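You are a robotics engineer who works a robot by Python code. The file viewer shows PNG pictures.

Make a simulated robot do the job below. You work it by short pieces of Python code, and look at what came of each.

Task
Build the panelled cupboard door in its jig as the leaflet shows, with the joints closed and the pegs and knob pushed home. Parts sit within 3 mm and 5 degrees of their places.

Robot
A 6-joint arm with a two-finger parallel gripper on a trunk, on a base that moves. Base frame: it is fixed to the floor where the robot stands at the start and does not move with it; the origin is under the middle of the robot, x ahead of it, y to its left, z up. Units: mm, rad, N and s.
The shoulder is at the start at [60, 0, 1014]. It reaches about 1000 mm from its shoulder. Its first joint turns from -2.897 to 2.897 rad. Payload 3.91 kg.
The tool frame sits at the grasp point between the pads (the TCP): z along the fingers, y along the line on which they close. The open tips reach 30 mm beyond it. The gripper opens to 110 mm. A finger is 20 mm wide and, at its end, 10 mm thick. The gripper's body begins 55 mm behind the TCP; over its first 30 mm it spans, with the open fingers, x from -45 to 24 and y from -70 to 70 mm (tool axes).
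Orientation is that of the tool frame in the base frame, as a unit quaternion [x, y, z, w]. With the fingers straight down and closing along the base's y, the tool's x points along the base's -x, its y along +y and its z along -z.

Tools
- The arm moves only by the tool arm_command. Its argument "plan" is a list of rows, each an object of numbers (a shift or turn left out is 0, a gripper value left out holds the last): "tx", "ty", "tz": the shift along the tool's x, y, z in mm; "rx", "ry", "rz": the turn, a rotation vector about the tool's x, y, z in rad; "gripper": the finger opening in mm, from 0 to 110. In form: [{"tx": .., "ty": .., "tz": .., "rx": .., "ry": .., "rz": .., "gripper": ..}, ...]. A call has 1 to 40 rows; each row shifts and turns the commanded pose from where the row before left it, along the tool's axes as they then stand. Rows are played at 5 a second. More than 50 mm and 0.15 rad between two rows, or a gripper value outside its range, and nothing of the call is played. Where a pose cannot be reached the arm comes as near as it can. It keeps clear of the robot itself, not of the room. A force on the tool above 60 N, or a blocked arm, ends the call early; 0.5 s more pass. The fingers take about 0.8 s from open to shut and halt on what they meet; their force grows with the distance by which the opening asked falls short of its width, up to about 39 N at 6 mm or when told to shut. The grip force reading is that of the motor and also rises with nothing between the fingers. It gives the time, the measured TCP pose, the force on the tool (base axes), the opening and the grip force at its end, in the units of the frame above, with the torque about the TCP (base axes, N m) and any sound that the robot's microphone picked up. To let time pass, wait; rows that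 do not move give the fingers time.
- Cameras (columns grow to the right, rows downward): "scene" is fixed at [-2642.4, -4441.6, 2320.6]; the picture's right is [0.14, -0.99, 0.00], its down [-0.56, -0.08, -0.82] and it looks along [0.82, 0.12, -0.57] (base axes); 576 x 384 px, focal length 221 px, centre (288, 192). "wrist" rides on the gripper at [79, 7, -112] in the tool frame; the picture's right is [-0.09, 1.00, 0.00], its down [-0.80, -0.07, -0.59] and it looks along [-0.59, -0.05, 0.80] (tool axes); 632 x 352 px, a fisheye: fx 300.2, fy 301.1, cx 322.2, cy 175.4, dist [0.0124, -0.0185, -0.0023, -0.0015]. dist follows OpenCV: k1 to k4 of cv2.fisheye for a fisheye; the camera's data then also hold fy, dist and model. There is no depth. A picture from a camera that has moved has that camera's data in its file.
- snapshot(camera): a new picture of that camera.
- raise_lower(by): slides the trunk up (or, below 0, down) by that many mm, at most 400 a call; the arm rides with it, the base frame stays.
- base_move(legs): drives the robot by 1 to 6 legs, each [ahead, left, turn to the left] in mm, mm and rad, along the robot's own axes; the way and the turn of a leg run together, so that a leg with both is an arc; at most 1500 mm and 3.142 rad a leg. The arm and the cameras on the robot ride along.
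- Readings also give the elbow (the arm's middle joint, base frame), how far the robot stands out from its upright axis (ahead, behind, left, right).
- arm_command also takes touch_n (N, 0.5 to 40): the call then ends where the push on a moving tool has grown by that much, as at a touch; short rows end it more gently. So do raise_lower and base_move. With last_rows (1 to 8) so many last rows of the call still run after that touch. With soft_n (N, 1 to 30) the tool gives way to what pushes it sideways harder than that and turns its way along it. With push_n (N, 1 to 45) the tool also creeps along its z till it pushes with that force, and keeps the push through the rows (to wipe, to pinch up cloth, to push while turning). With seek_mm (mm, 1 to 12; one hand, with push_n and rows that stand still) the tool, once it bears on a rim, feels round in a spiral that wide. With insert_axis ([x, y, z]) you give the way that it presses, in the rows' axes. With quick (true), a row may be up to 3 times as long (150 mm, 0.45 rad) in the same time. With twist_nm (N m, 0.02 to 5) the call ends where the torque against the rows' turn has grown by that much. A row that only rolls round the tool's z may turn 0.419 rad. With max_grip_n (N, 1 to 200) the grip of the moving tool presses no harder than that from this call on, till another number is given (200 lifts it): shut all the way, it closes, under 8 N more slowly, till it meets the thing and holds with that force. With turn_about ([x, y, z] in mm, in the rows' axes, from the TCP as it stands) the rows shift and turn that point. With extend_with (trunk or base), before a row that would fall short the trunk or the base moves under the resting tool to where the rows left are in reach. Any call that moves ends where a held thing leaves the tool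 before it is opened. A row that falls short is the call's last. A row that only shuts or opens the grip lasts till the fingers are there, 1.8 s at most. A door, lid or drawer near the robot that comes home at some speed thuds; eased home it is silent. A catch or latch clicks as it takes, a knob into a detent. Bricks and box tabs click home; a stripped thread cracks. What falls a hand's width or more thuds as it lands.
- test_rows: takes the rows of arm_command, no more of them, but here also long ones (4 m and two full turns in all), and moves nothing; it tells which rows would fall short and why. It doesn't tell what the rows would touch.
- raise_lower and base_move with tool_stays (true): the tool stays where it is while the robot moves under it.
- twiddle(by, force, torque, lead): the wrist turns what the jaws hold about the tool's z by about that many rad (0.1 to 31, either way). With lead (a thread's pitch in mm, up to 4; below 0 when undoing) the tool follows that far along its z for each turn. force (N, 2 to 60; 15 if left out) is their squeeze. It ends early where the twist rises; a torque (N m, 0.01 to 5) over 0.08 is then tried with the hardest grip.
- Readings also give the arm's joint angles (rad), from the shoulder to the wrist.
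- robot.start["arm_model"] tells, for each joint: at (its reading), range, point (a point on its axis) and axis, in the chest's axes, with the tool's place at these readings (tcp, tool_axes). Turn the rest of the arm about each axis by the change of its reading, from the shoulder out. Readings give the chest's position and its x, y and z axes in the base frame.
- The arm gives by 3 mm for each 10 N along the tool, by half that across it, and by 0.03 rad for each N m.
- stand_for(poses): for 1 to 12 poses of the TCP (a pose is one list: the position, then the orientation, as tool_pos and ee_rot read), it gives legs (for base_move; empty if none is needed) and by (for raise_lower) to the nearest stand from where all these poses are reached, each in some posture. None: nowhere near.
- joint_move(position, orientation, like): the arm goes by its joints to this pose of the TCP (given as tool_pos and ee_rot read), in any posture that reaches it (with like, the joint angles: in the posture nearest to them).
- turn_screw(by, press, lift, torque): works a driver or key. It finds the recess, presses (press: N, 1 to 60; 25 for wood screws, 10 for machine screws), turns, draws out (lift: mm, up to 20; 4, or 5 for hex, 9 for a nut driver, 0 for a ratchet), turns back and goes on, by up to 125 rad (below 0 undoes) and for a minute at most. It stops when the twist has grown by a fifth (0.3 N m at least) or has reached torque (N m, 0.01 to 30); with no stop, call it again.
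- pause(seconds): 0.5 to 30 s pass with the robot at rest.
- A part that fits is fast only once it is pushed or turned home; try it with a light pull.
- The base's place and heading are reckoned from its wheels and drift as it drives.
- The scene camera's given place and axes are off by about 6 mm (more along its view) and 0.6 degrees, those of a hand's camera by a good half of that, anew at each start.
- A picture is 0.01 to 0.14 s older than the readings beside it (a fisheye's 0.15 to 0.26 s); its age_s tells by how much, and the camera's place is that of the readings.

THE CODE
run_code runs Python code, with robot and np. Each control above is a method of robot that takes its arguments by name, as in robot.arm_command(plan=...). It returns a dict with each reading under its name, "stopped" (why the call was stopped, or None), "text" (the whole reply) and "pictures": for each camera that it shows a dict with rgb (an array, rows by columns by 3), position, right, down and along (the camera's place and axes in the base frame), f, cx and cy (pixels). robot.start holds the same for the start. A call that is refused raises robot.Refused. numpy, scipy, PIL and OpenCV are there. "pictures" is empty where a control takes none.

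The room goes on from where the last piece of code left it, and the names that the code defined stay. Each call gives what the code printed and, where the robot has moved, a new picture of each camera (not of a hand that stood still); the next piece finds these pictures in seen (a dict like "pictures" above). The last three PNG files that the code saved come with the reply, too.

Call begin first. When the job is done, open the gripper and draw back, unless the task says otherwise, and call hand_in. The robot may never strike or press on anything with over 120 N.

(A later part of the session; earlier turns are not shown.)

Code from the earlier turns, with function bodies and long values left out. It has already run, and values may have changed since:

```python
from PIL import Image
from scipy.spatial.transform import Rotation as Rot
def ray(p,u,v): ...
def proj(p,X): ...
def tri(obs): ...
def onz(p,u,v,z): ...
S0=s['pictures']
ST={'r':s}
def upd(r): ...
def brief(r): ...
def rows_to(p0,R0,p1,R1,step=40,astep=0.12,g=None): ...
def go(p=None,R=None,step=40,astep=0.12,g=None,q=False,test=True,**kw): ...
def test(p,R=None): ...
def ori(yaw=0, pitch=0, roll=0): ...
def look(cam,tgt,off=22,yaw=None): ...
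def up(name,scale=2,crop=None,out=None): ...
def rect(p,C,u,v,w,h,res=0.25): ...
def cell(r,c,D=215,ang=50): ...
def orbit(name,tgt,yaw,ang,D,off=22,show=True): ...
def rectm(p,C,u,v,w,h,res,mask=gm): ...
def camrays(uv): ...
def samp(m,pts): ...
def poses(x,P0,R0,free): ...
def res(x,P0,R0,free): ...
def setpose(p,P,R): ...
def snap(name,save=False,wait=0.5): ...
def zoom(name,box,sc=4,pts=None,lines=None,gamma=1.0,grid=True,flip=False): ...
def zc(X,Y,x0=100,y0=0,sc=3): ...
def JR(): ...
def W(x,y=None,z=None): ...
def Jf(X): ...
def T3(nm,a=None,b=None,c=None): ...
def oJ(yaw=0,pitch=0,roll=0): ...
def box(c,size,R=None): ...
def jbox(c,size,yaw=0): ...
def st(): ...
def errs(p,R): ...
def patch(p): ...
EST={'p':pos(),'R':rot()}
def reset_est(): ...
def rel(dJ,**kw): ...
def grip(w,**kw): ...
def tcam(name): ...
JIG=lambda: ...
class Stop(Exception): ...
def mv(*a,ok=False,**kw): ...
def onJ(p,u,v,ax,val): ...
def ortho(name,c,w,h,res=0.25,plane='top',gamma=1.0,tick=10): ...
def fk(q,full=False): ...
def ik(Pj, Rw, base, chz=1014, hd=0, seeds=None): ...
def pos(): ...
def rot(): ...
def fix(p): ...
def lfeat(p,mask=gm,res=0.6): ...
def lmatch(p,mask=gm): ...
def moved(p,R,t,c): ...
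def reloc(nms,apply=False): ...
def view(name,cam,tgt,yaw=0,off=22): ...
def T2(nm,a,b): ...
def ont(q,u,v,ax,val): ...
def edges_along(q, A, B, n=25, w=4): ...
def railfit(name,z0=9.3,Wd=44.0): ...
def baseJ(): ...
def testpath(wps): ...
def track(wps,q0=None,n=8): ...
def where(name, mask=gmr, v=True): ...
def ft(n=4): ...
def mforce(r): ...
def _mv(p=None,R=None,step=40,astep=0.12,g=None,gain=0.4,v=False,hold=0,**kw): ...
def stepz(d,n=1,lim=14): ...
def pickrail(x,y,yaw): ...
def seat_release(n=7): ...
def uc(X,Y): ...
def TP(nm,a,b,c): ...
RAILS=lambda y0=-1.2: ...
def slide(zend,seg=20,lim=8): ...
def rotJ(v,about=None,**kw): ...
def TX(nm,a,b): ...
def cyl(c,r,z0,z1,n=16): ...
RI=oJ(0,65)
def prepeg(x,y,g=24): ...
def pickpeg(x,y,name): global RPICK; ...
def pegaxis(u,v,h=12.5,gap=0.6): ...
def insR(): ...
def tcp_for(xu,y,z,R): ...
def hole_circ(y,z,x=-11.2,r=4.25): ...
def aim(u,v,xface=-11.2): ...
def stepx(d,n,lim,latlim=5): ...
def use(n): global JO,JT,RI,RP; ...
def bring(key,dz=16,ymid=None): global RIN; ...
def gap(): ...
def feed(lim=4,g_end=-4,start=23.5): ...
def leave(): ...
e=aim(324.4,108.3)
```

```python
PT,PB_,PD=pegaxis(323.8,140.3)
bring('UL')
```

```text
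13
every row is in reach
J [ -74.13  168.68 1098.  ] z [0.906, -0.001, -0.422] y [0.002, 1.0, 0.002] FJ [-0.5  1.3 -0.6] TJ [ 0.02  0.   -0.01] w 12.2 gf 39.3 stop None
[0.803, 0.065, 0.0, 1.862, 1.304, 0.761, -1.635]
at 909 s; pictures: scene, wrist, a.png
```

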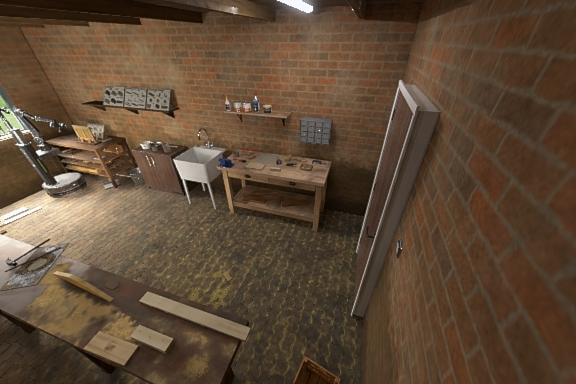

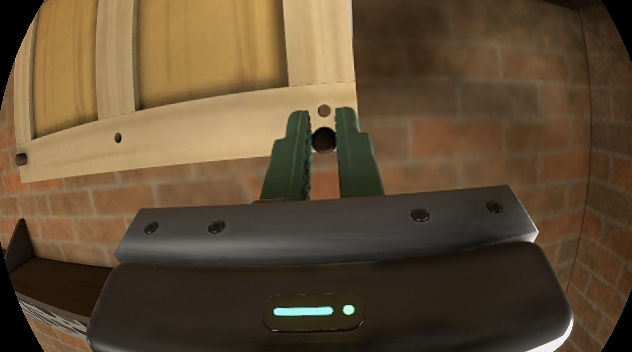

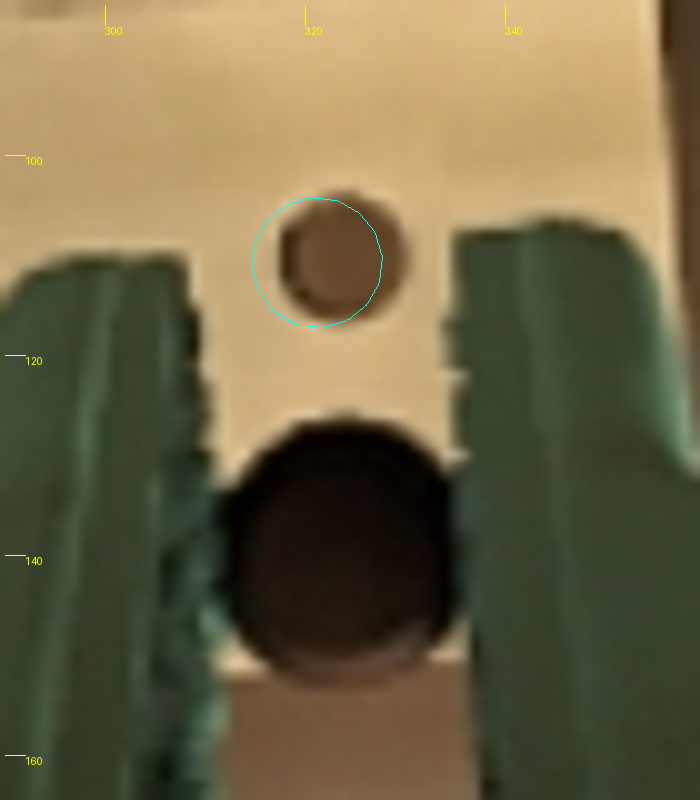

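```python
e=aim(323.8,110.1);print(e)
rel([0,e[1],e[2]+0.1],step=5)
F=feed(2.5,g_end=-4)
```

```text
hole [ -11.2   167.59 1076.98] head base [ -42.64  168.06 1092.85] dir [ 1.  0. -0.]
[ 31.44  -0.48 -15.87]
gap 22.5 [ -66.19  167.41 1081.5 ] F [ 0.4  0.1 -0.1] T [-0.02 -0.    0.02] w 12.2
gap 21.5 [ -64.17  165.86 1080.8 ] F [ 0.1  0.2 -0.3] T [ 0.02  0.01 -0.01] w 12.2
gap 20.5 [ -64.5   165.31 1081.6 ] F [ 0.1 -0.1 -0.4] T [0.01 0.01 0.  ] w 12.2
gap 19.5 [ -64.5   165.31 1081.6 ] F [-0.3  0.2  0.2] T [-0.01 -0.03 -0.01] w 12.2
gap 18.5 [ -61.73  166.49 1081.1 ] F [-0.1 -0.   0.5] T [-0.01 -0.01  0.03] w 12.2
gap 17.5 [ -61.68  166.09 1079.6 ] F [-0.4 -0.6  0.8] T [ 0.   -0.01 -0.03] w 12.2
gap 16.5 [ -59.2   166.42 1082.5 ] F [-0.3  0.1  1.1] T [ 0.03 -0.14  0.01] w 12.2
gap 14.5 [ -56.53  166.06 1082.3 ] F [-0.2  0.1  1.2] T [-0.02 -0.05  0.01] w 12.2
gap 12.5 [ -56.34  167.7  1082.4 ] F [-0.1 -0.1 -0.3] T [-0.03 -0.01  0.01] w 12.2
gap 10.5 [ -54.32  167.67 1082.8 ] F [-1.   0.3  0.5] T [ 0.01 -0.05 -0.04] w 12.2
gap 8.5 [ -52.53  167.1  1081.2 ] F [-0.6  0.1  2.7] T [ 0.03 -0.18  0.01] w 12.2
gap 6.5 [ -51.44  166.44 1082.6 ] F [-0.7 -0.2  0.5] T [-0.01 -0.04  0.  ] w 12.2
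gap 4.5 [ -47.46  166.86 1082.9 ] F [-1.9 -0.2  1.5] T [-0.01 -0.07  0.01] w 12.2
gap 2.5 [ -46.98  166.32 1083.2 ] F [-0.8  0.6  1.4] T [ 0.01 -0.03  0.03] w 12.2
gap 1.5 [ -46.74  166.75 1082.9 ] F [-0.6 -0.6  2.7] T [ 0.03 -0.09 -0.03] w 12.2
gap 0.5 [ -44.11  167.51 1084.  ] F [-0.4  0.5  0.7] T [ 0.01 -0.02  0.04] w 12.2
gap -0.5 [ -43.13  166.93 1084.2 ] F [-0.4  1.   1. ] T [ 0.01 -0.04  0.06] w 12.2
gap -1.5 [ -41.84  167.1  1083.2 ] F [-1.   0.6  1.1] T [ 0.02 -0.03  0.03] w 12.2
gap -2.5 [ -39.81  166.26 1083.6 ] F [-0.4  0.4 -0.3] T [-0.    0.02  0.04] w 12.2
gap -3.5 [ -38.9   166.98 1082.3 ] F [-0.6  0.4  0.2] T [-0.02  0.03  0.04] w 12.2
gap -4.5 [ -39.51  167.   1083.5 ] F [-0.4  1.   0.1] T [ 0.01 -0.02  0.04] w 12.2
at 933 s; pictures: scene, wrist
```

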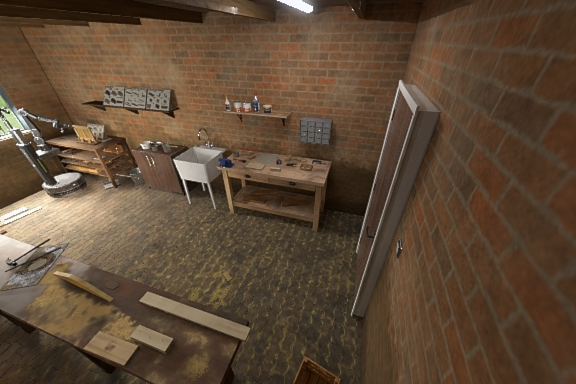

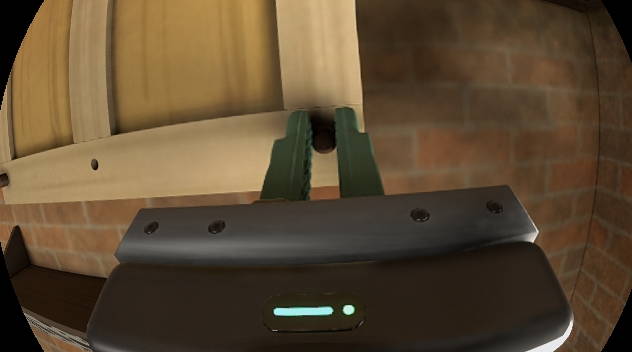

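```python
rel([-2.5,0,0],step=1)
grip(30);reset_est()
rel([-40,0,12],step=10)
mv(W(-110,80,1130),RI,step=25)
mv(W(-120,80,1170),oJ(0),step=25,g=60)
mv(W(-18,170,1175),oJ(-90),step=25)
mv(W(-18,170,1145),oJ(-90),step=15,v=True);snap('pl0')
DOOR=lambda: jbox([0,0,1081],[22,380,44.4])
def pegl(y,z,x0=-11,x1=-23.5,r=6.5): return hole_circ(y,z,x0,r)+hole_circ(y,z,x1,r)
zoom('pl0',(270,30,380,150),7,gamma=0.8,lines=DOOR()+pegl(167.5,1077)).save('a.png');zoom('pl0',(270,30,380,150),7,gamma=0.8).save('b.png')
```

```text
J [ -19.03  170.82 1146.  ] z [0.004, -0.001, -1.0] y [1.0, -0.0, 0.004] FJ [0.1 0.2 0. ] TJ [-0.03 -0.    0.  ] w 60.6 gf 0.1 stop None
at 946 s; pictures: scene, wrist, a.png, b.png
```

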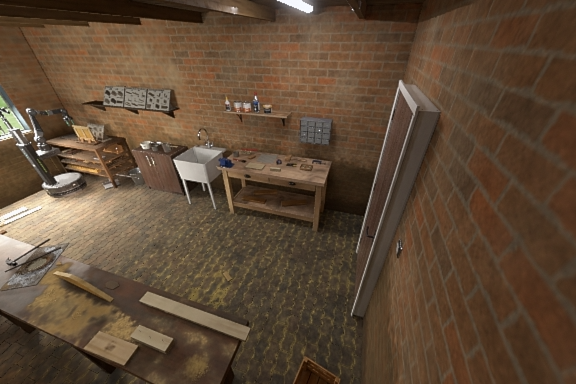

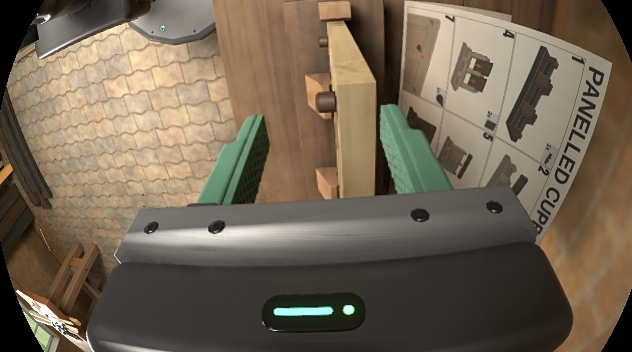

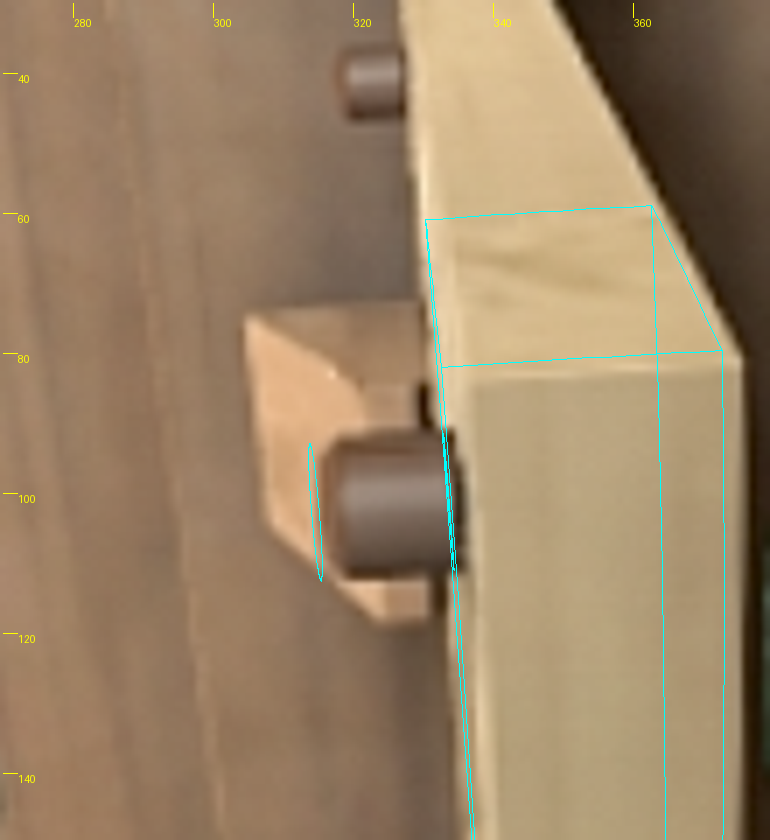

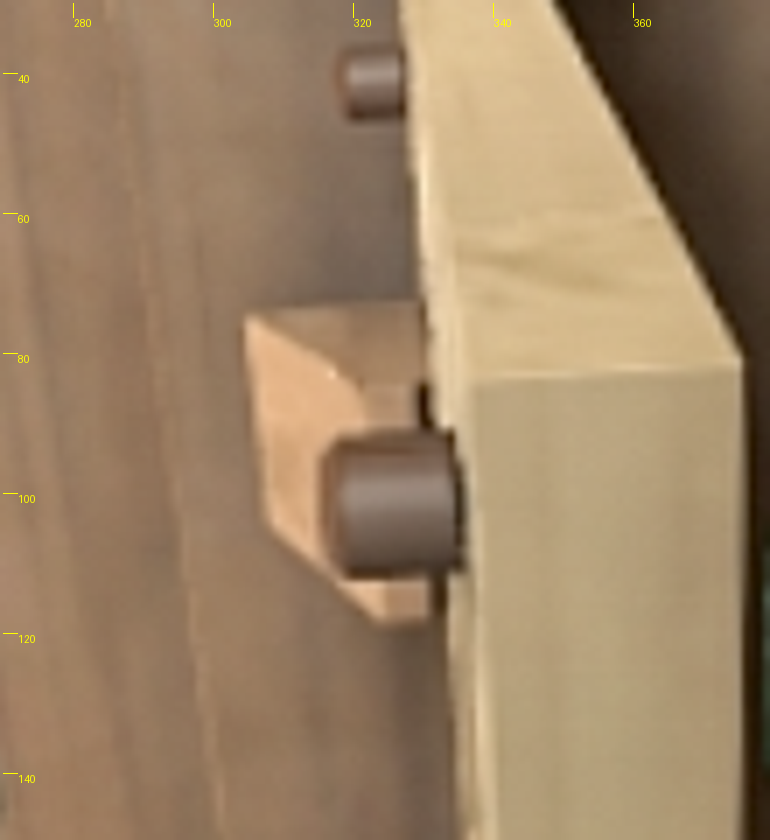

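```python
def pinch(wopen=44):
    grip(wopen);st()
    grip(0);upd(robot.arm_command(plan=[{}]*4));st();print(mforce(ST['r']))
    w=ST['r']['width']
    grip(wopen);grip(60)
    return w
mv(W(-5.7,167.5,1145),oJ(-90),step=10)
mv(W(-5.7,167.5,1092),oJ(-90),step=8,touch_n=3,v=True)
pinch()
mv(W(-18,170,1145),oJ(-90),step=10) if 0 else rel([0,0,53],step=15)
mv(W(-18,170,1145),oJ(-90),step=10);snap('pl1')
mv(W(-18,-166,1148),oJ(-90),step=30);mv(W(-18,-166,1145),oJ(-90));snap('pr0')
Image.fromarray(np.hstack([np.array(zoom(n,(300,30,380,130),7,gamma=0.8,lines=jbox([0,0,1103.2],[22,380,0]))) for n in('pl1','pr0')])).save('a.png')
```

```text
J [  -6.19  167.58 1094.  ] z [-0.004, -0.002, -1.0] y [1.0, -0.0, -0.004] FJ [-0.5 -0.4  0.1] TJ [ 0.04 -0.    0.03] w 60.6 gf 0.1 stop None
J [  -5.82  167.83 1094.4 ] z [0.003, 0.0, -1.0] y [1.0, -0.0, 0.003] FJ [-0.5  0.4  0. ] TJ [ 0.01 -0.02 -0.03] w 44.6 gf 0.0 stop None
J [  -5.84  167.93 1094.4 ] z [0.001, 0.002, -1.0] y [1.0, -0.0, 0.001] FJ [-0.7  0.8  1.2] TJ [-0.04  0.01 -0.08] w 34.1 gf 39.4 stop None
[-0.57  1.03  1.32]
at 964 s; pictures: scene, wrist, a.png
```

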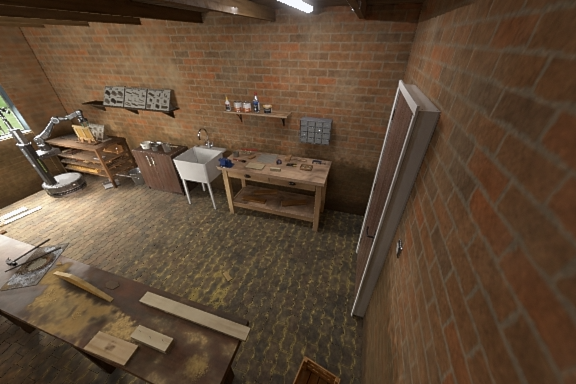

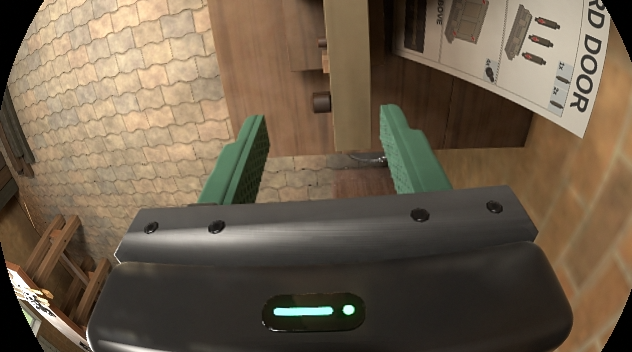

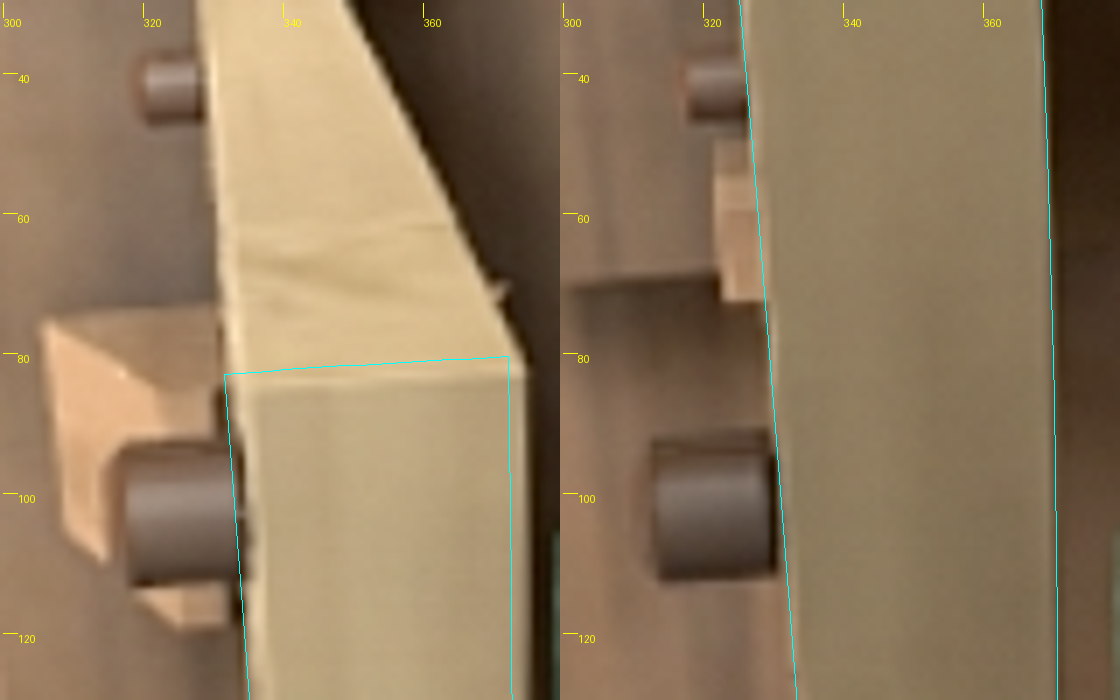

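```python
mv(W(-6.0,-168.3,1145),oJ(-90),step=10)
mv(W(-6.0,-168.3,1092),oJ(-90),step=8,touch_n=3,v=True)
pinch()
rel([0,0,65],step=15)
b,hd=baseJ()
for nm,Pj,R in[('R+90,60',(-6,-180,890),oJ(90,60)),('R-90,-60',(-6,-180,890),oJ(-90,-60)),('L-90,60',(-6,180,890),oJ(-90,60)),('L90,-60',(-6,180,890),oJ(90,-60)),('Lpre',(-6,240,930),oJ(90,-60)),('Rpre',(-6,-240,930),oJ(-90,-60))]:
    print(nm,ik(Pj,R,b[:2],b[2],hd))
```

```text
J [  -6.8  -167.29 1091.4 ] z [-0.001, -0.004, -1.0] y [1.0, -0.0, -0.001] FJ [0.5 0.4 0.4] TJ [0.01 0.   0.01] w 60.1 gf 0.1 stop None
J [  -6.2  -168.02 1092.6 ] z [0.0, -0.003, -1.0] y [1.0, -0.0, 0.0] FJ [0.5 0.7 1.1] TJ [ 0.01  0.03 -0.05] w 44.2 gf 0.0 stop None
J [  -6.67 -168.28 1092.6 ] z [-0.003, -0.0, -1.0] y [1.0, -0.0, -0.003] FJ [-0.7  0.5  0.8] TJ [-0.02  0.02  0.05] w 33.9 gf 39.4 stop None
[-0.02  0.53  0.39]
    ['out of reach, approached as far as the arm can: row 5 (row 5: joint 5 at its end (1 is at the shoulder); short by 4.0 mm and 0.0 rad)']
R+90,60 []
R-90,-60 []
L-90,60 [array([ 0.08,  0.76,  1.62,  1.89, -1.13, -0.86]), array([ 0.01,  0.8 ,  1.94, -1.37,  1.08,  2.68])]
L90,-60 [array([ 0.01,  0.8 ,  1.94, -1.37,  1.08, -0.46]), array([ 0.08,  0.76,  1.62,  1.89, -1.13,  2.28])]
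Lpre [array([-0.16,  0.72,  1.92, -1.18,  1.18, -0.55]), array([-0.04,  0.67,  1.61,  1.99, -1.25,  2.22])]
Rpre []
at 978 s; pictures: scene, wrist
```

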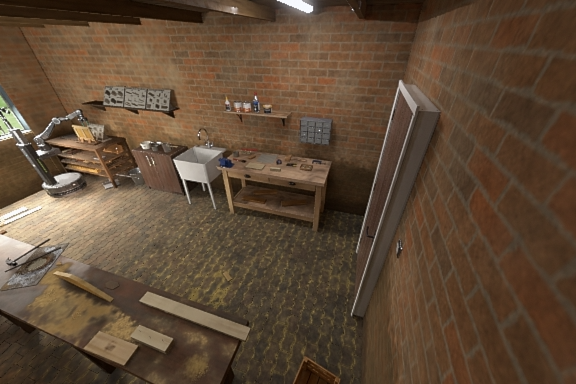

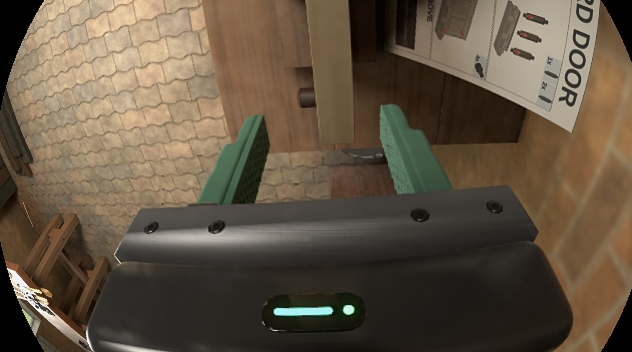

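```python
reset_est()
RL=oJ(90,-60);zL=JR().inv().apply(RL.apply([0,0,1]));print(zL,JR().inv().apply(RL.apply([1,0,0])))
PL=np.array([-4.9,167.5,881])-zL*19
wps=[(W(-130,-100,1155),oJ(-90)),(W(-130,200,1130),oJ(0)),(W(-60,340,1060),oJ(90)),(W(-5,340,1000),RL),(W(PL-zL*70),RL)]
t=testpath(wps+[(W(PL),RL)]);print(t)
if 'every' in t:
    for w in wps: mv(*w,step=25,astep=0.1)
    st();snap('sl0')
    zoom('sl0',(240,40,400,200),5,lines=pegl(167.5,881,-10,-22.5)+jbox([1,0,876.3],[22,380,44.4])).save('a.png')
```

```text
[ 0.   -0.87 -0.5 ] [ 0.   -0.5   0.87]
19
every row is in reach
J [ -5.75 241.98 925.9 ] z [0.002, -0.864, -0.504] y [-1.0, -0.005, 0.004] FJ [-0.5  1.2  1. ] TJ [-0.01 -0.01  0.01] w 60.6 gf 0.0 stop None
at 993 s; pictures: scene, wrist, a.png
```

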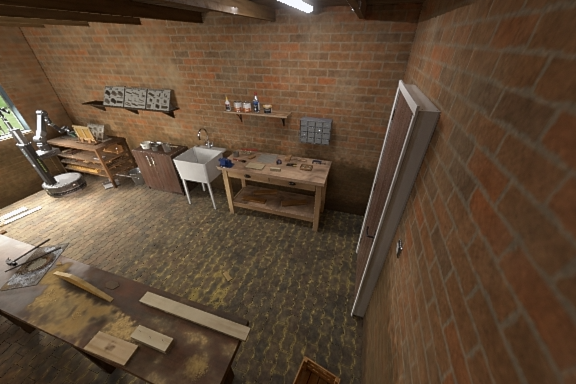

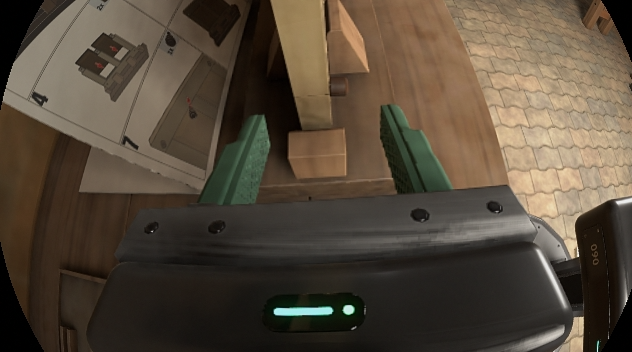

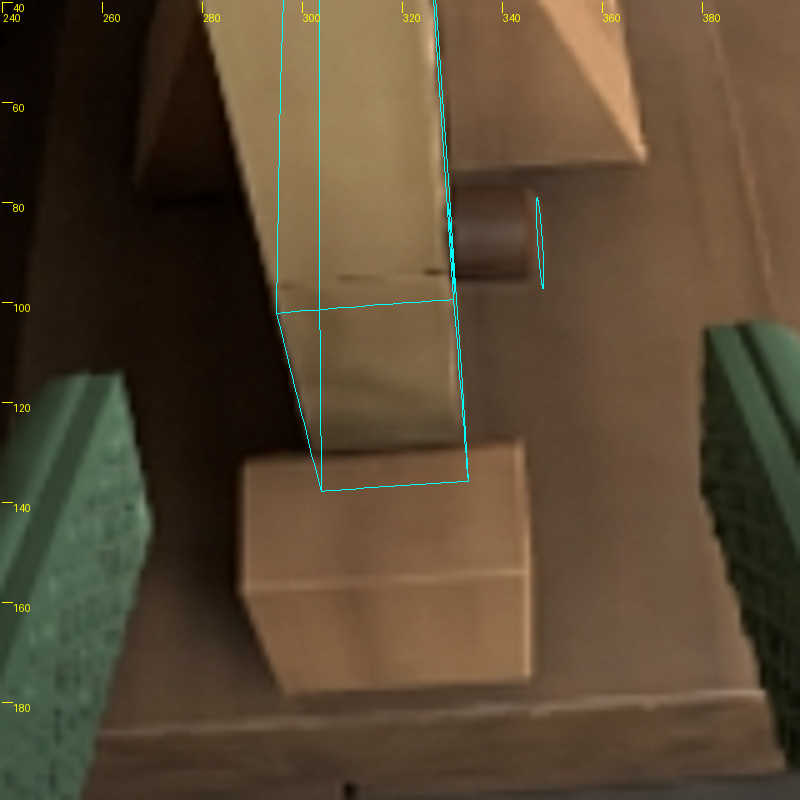

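```python
PL=np.array([-4.9,166.5,882])-zL*19
mv(W(PL-zL*55),RL,step=8,gain=0.6)
mv(W(PL),RL,step=6,touch_n=3,v=True)
snap('sl1');zoom('sl1',(240,40,400,200),5).save('a.png')
pinch()
mv(W(PL-zL*70),RL,step=15)
```

```text
J [ -3.79 182.93 891.5 ] z [0.005, -0.867, -0.499] y [-1.0, -0.003, -0.004] FJ [ 0.6 -0.6 -0.1] TJ [-0.    0.03 -0.01] w 60.6 gf 0.0 stop None
J [ -3.69 182.94 891.9 ] z [0.005, -0.867, -0.498] y [-1.0, -0.004, -0.003] FJ [ 0.2 -0.2  1.3] TJ [-0.    0.01  0.  ] w 44.3 gf 0.1 stop None
J [ -4.06 182.69 890.4 ] z [-0.002, -0.868, -0.497] y [-1.0, 0.002, 0.001] FJ [ 0.8  2.1 -2.4] TJ [-0.02  0.08 -0.12] w 34.0 gf 38.4 stop None
[ 0.26  1.54 -1.84]
at 1007 s; pictures: scene, wrist, a.png
```

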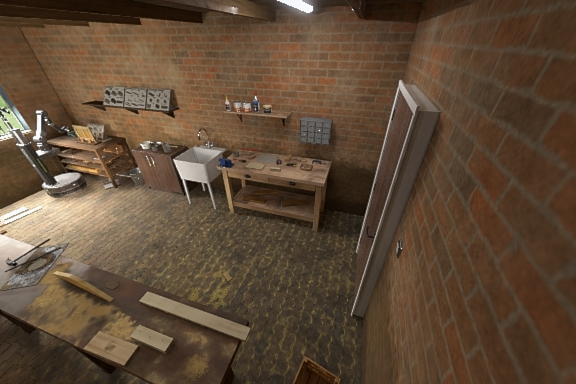

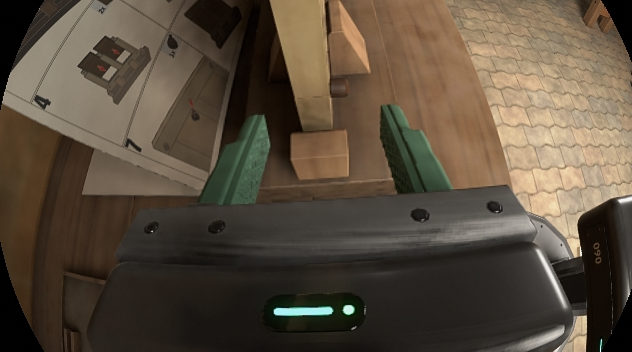

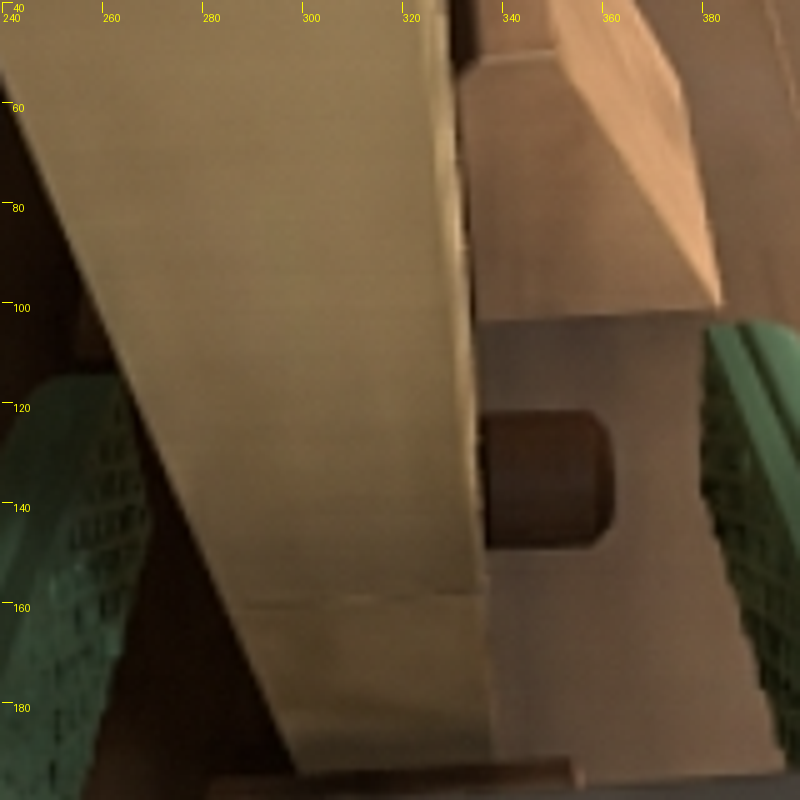

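```python
mv(W(-5,340,1000),RL,step=25)
mv(W(-60,340,1060),oJ(90),step=25,astep=0.1)
mv(W(-130,330,1160),oJ(0),step=25,astep=0.1)
use('tray');b,hd=baseJ();print(b,hd)
RR=oJ(-90,-60)
for by in(200,150,100):
    print(by)
    for nm,Pj,R in[('R',(2,-185,891),oJ(-90,-60)),('Rpre',(2,-245,926),oJ(-90,-60)),('Rpre2',(-40,-290,1000),oJ(-90,-30)),('pick',(157,339,860),oJ(0,-25)),('K',(-40,0,1085),oJ(0,65)),('Kpre',(-100,0,1120),oJ(0,65))]:
        print(' ',nm,ik(Pj,R,(b[0],by),b[2],hd))
```

```text
[-499.66  369.33  984.2 ] 0.1411196973963389
200
  R []
  Rpre []
  Rpre2 [array([0.9 , 1.06, 0.48, 0.35, 2.  , 0.76])]
  pick [array([-0.29,  1.14,  0.75,  0.12,  1.68,  0.28])]
  K [array([ 0.69,  0.18,  2.17, -1.25, -0.65,  0.84]), array([ 0.71,  0.13,  1.84,  1.37,  0.65, -1.67])]
  Kpre [array([ 0.92,  0.02,  2.21, -1.57, -0.8 ,  1.06]), array([ 0.84, -0.03,  1.88,  1.23,  0.79, -1.54])]
150
  R [array([ 0.94,  1.18,  0.95, -2.57, -1.91, -2.58]), array([0.79, 1.15, 0.78, 0.73, 1.98, 0.8 ])]
  Rpre []
  Rpre2 [array([0.85, 0.94, 0.7 , 0.36, 1.88, 0.77])]
  pick [array([-0.36,  1.16,  0.68,  0.15,  1.71,  0.35])]
  K [array([ 0.49,  0.11,  2.23, -1.04, -0.52,  0.75]), array([ 0.57,  0.06,  1.91,  1.38,  0.52, -1.62])]
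  Kpre [array([ 0.75, -0.07,  2.28, -1.48, -0.67,  1.08]), array([ 0.67, -0.13,  1.96,  1.18,  0.65, -1.41])]
100
  R [array([ 0.9 ,  1.1 ,  1.12, -2.55, -1.8 , -2.61]), array([0.74, 1.07, 0.94, 0.74, 1.89, 0.78])]
  Rpre [array([ 0.95,  1.14,  0.91, -2.56, -1.97, -2.55])]
  Rpre2 [array([ 0.99,  0.86,  0.98, -2.86, -1.75, -2.57]), array([0.8 , 0.85, 0.88, 0.37, 1.79, 0.79])]
  pick [array([-0.42,  1.2 ,  0.59,  0.18,  1.75,  0.42])]
  K [array([ 0.23,  0.04,  2.25, -0.66, -0.34,  0.53]), array([ 0.39, -0.01,  1.97,  1.37,  0.36, -1.52])]
  Kpre [array([ 0.5 , -0.17,  2.34, -1.34, -0.47,  1.08]), array([ 0.4 , -0.23,  2.03,  1.02,  0.43, -1.15])]
at 1016 s; pictures: scene, wrist
```

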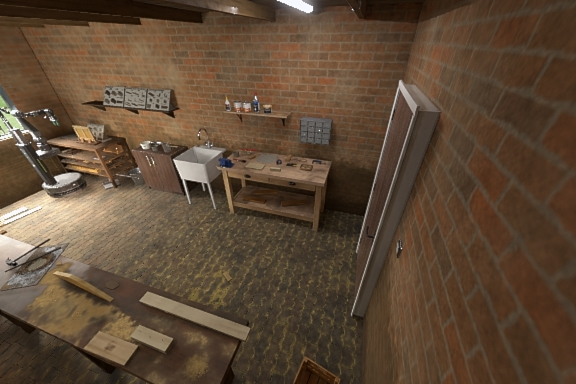

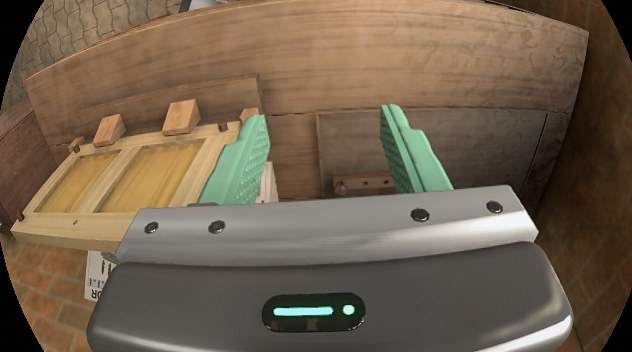

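```python
print('floor thing',[onJ(S0['wrist'],u,v,2,z) for u,v,z in[(308,26,40),(349,51,40),(283,60,40),(308,26,0),(349,51,0)]],'leg',onJ(S0['wrist'],275,46,2,0))
for by,cz in((50,984),(50,1060),(20,1020)):
    print(by,cz)
    for nm,Pj,R in[('R',(2,-185,891),oJ(-90,-60)),('Rpre',(2,-237,921),oJ(-90,-60)),('Rpre2',(-110,-240,940),oJ(-90,-60))]:
        print(' ',nm,ik(Pj,R,(b[0],by),cz,hd))
```

```text
floor thing [array([-278.88, -225.04,   40.  ]), array([-187.4 ,  -56.19,   40.  ]), array([-133.36, -319.72,   40.  ]), array([-273.05, -226.48,    0.  ]), array([-178.54,  -52.03,    0.  ])] leg [-183.11 -358.85    0.  ]
50 984
  R [array([ 0.84,  1.04,  1.27, -2.52, -1.71, -2.62]), array([0.68, 1.01, 1.08, 0.77, 1.8 , 0.77])]
  Rpre [array([ 0.9 ,  1.06,  1.11, -2.54, -1.85, -2.58]), array([0.74, 1.03, 0.93, 0.75, 1.93, 0.82])]
  Rpre2 [array([ 1.06,  0.91,  1.36, -2.69, -1.83, -2.74]), array([0.87, 0.88, 1.2 , 0.64, 1.91, 0.64])]
50 1060
  R [array([ 0.84,  1.17,  1.26, -2.52, -1.62, -2.69]), array([0.68, 1.14, 1.07, 0.75, 1.71, 0.68])]
  Rpre [array([ 0.9 ,  1.18,  1.11, -2.56, -1.75, -2.64]), array([0.74, 1.15, 0.93, 0.73, 1.84, 0.73])]
  Rpre2 [array([ 1.06,  1.03,  1.37, -2.7 , -1.71, -2.8 ]), array([0.87, 1.01, 1.21, 0.61, 1.79, 0.56])]
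20 1020
  R [array([ 0.81,  1.07,  1.35, -2.5 , -1.61, -2.67]), array([0.64, 1.04, 1.15, 0.78, 1.7 , 0.72])]
  Rpre [array([ 0.87,  1.08,  1.21, -2.53, -1.74, -2.62]), array([0.7 , 1.05, 1.02, 0.75, 1.83, 0.77])]
  Rpre2 [array([ 1.04,  0.93,  1.46, -2.68, -1.72, -2.78]), array([0.83, 0.9 , 1.29, 0.64, 1.8 , 0.59])]
at 1016 s; pictures: none, as the robot has not moved
```

```python
r=upd(robot.base_move(legs=[[0,-320,0]]));print(r['stopped'],r['robot x, y, heading'])
r=upd(robot.raise_lower(by=60));reset_est();print(baseJ());st()
mv(EST['p'],EST['R'],g=110)
view('m4',[20,80,1330],[150,0,930],yaw=-75)
view('m5',[20,-40,1320],[150,0,930],yaw=-20)
reloc(['m4','m5'],apply=True)
use('door')
Image.fromarray(np.vstack([np.array(zoom(n,(100,0,560,200),2,lines=DOOR())) for n in('m4','m5')])).save('a.png')
```

```text
None [67.2, -191.1, -0.151]
(array([-498.42,   51.41, 1042.3 ]), np.float64(0.05355868897344799))
J [-132.82    6.06 1219.1 ] z [-0.0, 0.004, -1.0] y [-0.025, 1.0, 0.004] FJ [-0.3 -0.1  0.3] TJ [0.02 0.01 0.02] w 60.4 gf 0.0 stop None
m4 [  30.88   14.25 1211.8 ]
m5 [  79.5   -69.44 1197.7 ]
[277, 460]
  one [ 0.17 -4.83 -0.86  2.45] 0.25395803301913367
  one [-0.24 -2.56 -0.31 -3.18] 0.21019045820882876
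all [-0.57 -3.43  0.1  -2.18]
at 1027 s; pictures: scene, wrist, a.png
```

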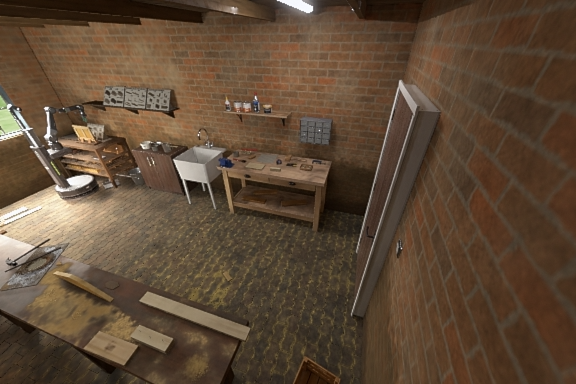

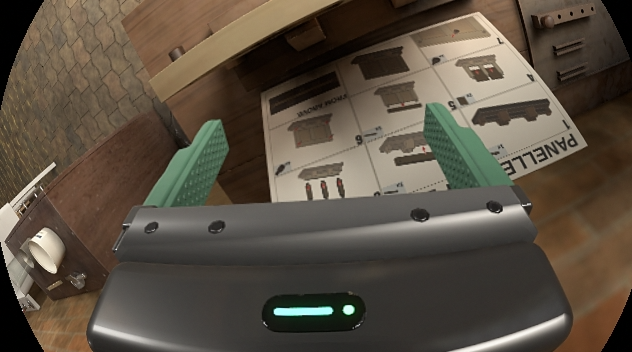

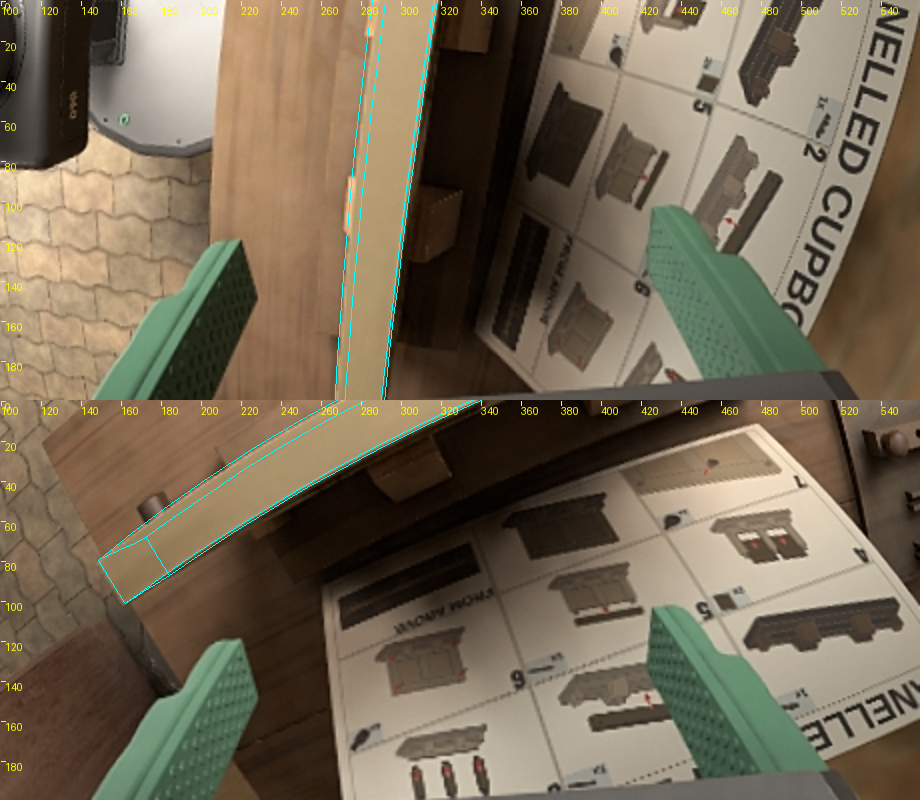

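```python
RR=oJ(-90,-60);zR=JR().inv().apply(RR.apply([0,0,1]))
PR=np.array([-6.2,-168.3,881.5])-zR*19
wps=[(W(-130,-100,1200),oJ(-45)),(W(-130,-270,1060),oJ(-90)),(W(-120,-260,950),RR),(W(PR-zR*65),RR)]
t=testpath(wps+[(W(PR),RR)]);print(t)
if 'every' in t:
    for w in wps: mv(*w,step=25,astep=0.1,g=60)
    st();print(ST['r']['joint angles'],Jf(ST['r']['elbow']));snap('sr0')
    zoom('sr0',(240,40,400,200),5,lines=pegl(-168.3,881,-11,-23.5)+jbox([0,0,876.3],[22,380,44.4])).save('a.png')
```

```text
11
every row is in reach
J [  -4.39 -242.05  922.8 ] z [-0.003, 0.864, -0.503] y [1.0, 0.003, -0.001] FJ [ 0.6  0.3 -0.3] TJ [-0.01 -0.01  0.  ] w 60.0 gf 0.0 stop None
[0.733, 1.127, 0.0, 0.913, 0.717, 1.88, 0.745] [-176.14 -188.58 1271.9 ]
at 1037 s; pictures: scene, wrist, a.png
```

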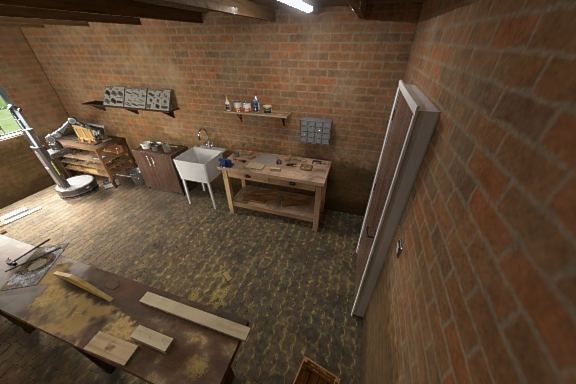

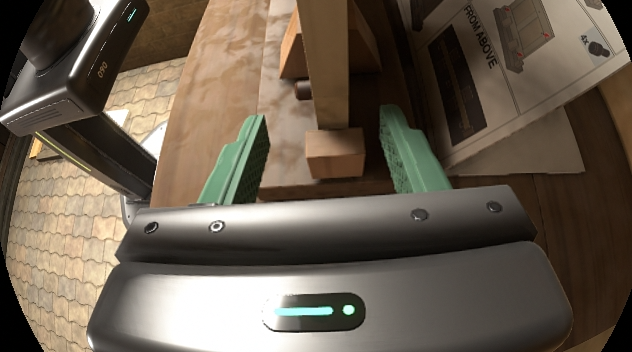

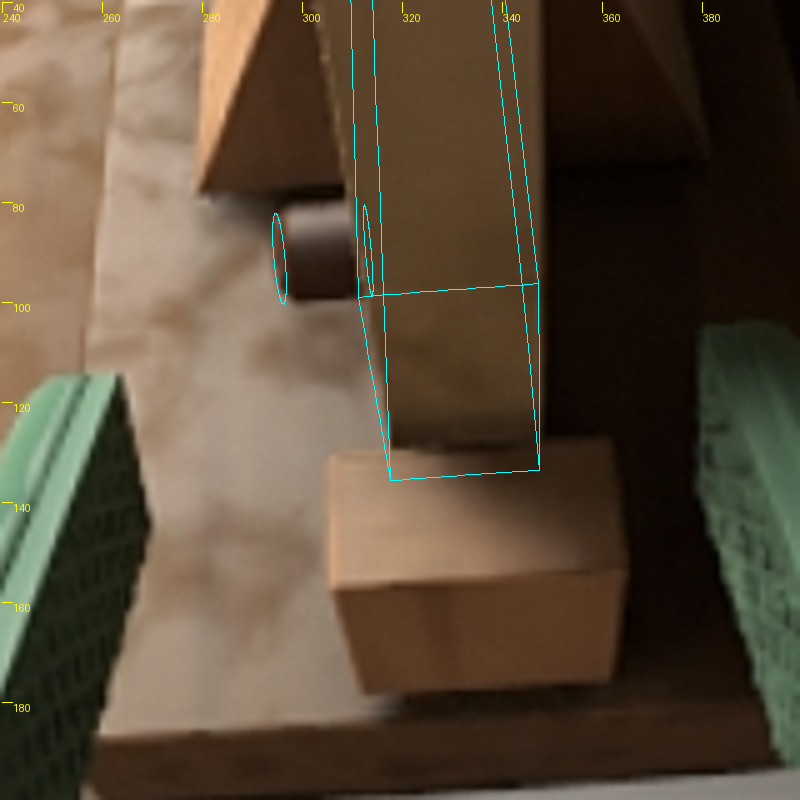

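```python
PR=np.array([-6.0,-168.0,882])-zR*19
mv(W(PR-zR*52),RR,step=8,gain=0.6)
mv(W(PR),RR,step=6,touch_n=3,v=True)
snap('sr1');zoom('sr1',(240,40,400,200),5).save('a.png')
grip(44);grip(0);upd(robot.arm_command(plan=[{}]*4));st();print(mforce(ST['r']))
p0,R0=EST['p'].copy(),EST['R'];pl=Jf(p0);Rl=JR().inv()*R0
use('tray');p1=W(pl);R1_=JR()*Rl;print('shift',Jf(p1)-Jf(p0))
for k in np.linspace(0.15,1.2,8):
    r=mv(p0+(p1-p0)*k,Rot.from_rotvec(min(k,1)*(R1_*R0.inv()).as_rotvec())*R0,gain=0,hold=3);F=mforce(r);print(round(k,2),Jf(pos()),F.round(1),JR().inv().apply(r['wrist_torque']).round(2))
    if np.linalg.norm(F)>16: break
print('goal',pl)
```

```text
J [  -5.69 -185.54  891.1 ] z [0.0, 0.865, -0.502] y [1.0, -0.0, 0.001] FJ [ 0.2 -0.4  0.7] TJ [-0.01  0.01  0.02] w 60.0 gf 0.1 stop None
J [  -5.63 -183.62  891.3 ] z [-0.005, 0.866, -0.5] y [1.0, 0.004, -0.004] FJ [-2.4 -1.2 -1.1] TJ [-0.03  0.02 -0.05] w 34.3 gf 39.3 stop None
[-2.4  -0.09 -1.16]
shift [-8.15  1.66 -0.  ]
0.15 [   1.71 -185.49  891.2 ] [ 2.   1.2 -0.1] [-0.11  0.01  0.17]
0.3 [   1.42 -185.54  891.2 ] [4.9 2.1 0.1] [-0.09 -0.    0.16]
0.45 [   0.31 -184.29  890.9 ] [7.3 0.5 0.3] [-0.06  0.01 -0.02]
0.6 [  -0.11 -185.47  891.6 ] [6.5 0.6 0.2] [-0.02  0.06  0.22]
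0.75 [  -0.24 -186.61  891.1 ] [ 6.8 -2.  -0.1] [0.05 0.05 0.16]
0.9 [  -3.17 -185.34  891.9 ] [ 6.2 -2.8 -0.6] [0.   0.05 0.16]
1.05 [  -5.14 -185.64  891.3 ] [ 6.6 -2.9 -0.8] [-0.04  0.04  0.09]
1.2 [  -5.4  -185.28  890.9 ] [ 6.9 -2.7 -0.4] [-0.01  0.03 -0.01]
goal [  -5.87 -184.89  891.34]
at 1055 s; pictures: scene, wrist, a.png
```

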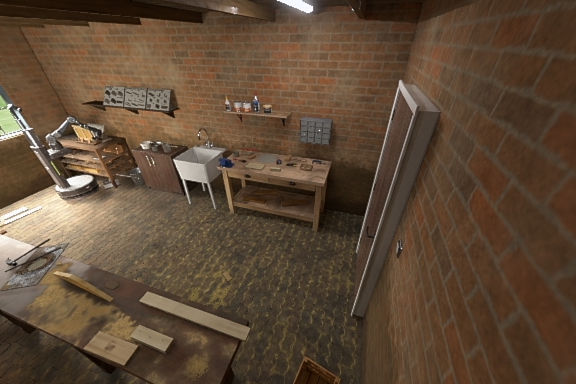

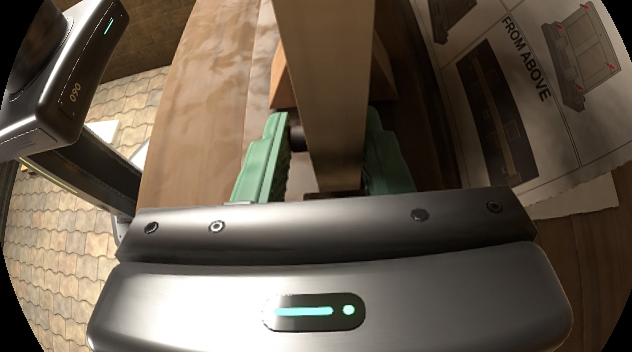

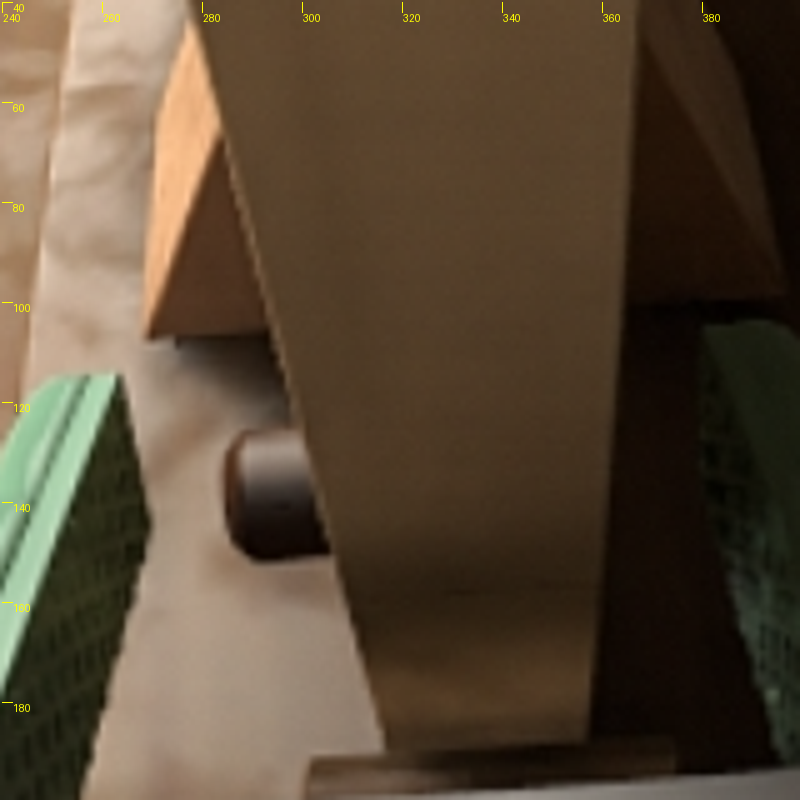

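```python
r=rel([-1.2,0,0],hold=3);print(Jf(pos()),mforce(r))
r=rel([2.8,-0.6,0],step=1.5,hold=3);print(Jf(pos()),mforce(r))
grip(44);grip(60);reset_est()
RR=oJ(-90,-60)
mv(EST['p']+JR().apply(-zR*65),RR,step=15)
for w in [(W(-120,-260,950),RR),(W(-130,-270,1060),oJ(-90)),(W(-135,-100,1200),oJ(-45)),(W(-135,0,1200),oJ(0))]: mv(*w,step=25,astep=0.1)
r=upd(robot.base_move(legs=[[0,250,0]]));print(r['stopped'],r['robot x, y, heading'])
r=upd(robot.raise_lower(by=-50));reset_est();print(baseJ());st()
mv(W(-100,150,1190),oJ(-30),g=110)
view('m4',[20,80,1330],[150,0,930],yaw=-75)
view('m5',[10,0,1320],[140,20,930],yaw=-20)
reloc(['m4','m5'],apply=True)
mv(W(-130,20,1180),oJ(0,10))
view('aa4',[-240,20,1060],[-30,20,850],yaw=0)
zoom('aa4',(100,0,560,210),3,lines=jbox([0,0,815],[138,438,26])).save('a.png')
```

```text
[  -5.63 -185.11  890.9 ] [ 7.13 -3.76 -0.63]
[  -5.53 -185.09  890.9 ] [-0.55 -0.67 -0.66]
None [107.5, 47.6, -0.155]
(array([-497.28,  292.05,  992.5 ]), np.float64(-0.2624014540581454))
J [-132.92  242.79 1150.4 ] z [0.002, -0.006, -1.0] y [0.009, 1.0, -0.006] FJ [-0.7  0.4 -0.2] TJ [ 0.02  0.02 -0.01] w 60.2 gf 0.0 stop None
m4 [  29.19   14.32 1207.9 ]
m5 [  70.17  -29.04 1200.4 ]
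[342, 383]
  one [-0.11  2.53 -0.44  1.19] 0.23469610961171192
  one [ 0.76  2.54 -0.42  0.97] 0.2274457525166408
all [ 0.45  2.59 -0.73  0.99]
aa4 [-125.94   12.53  987.5 ]
at 1087 s; pictures: scene, wrist, a.png
```

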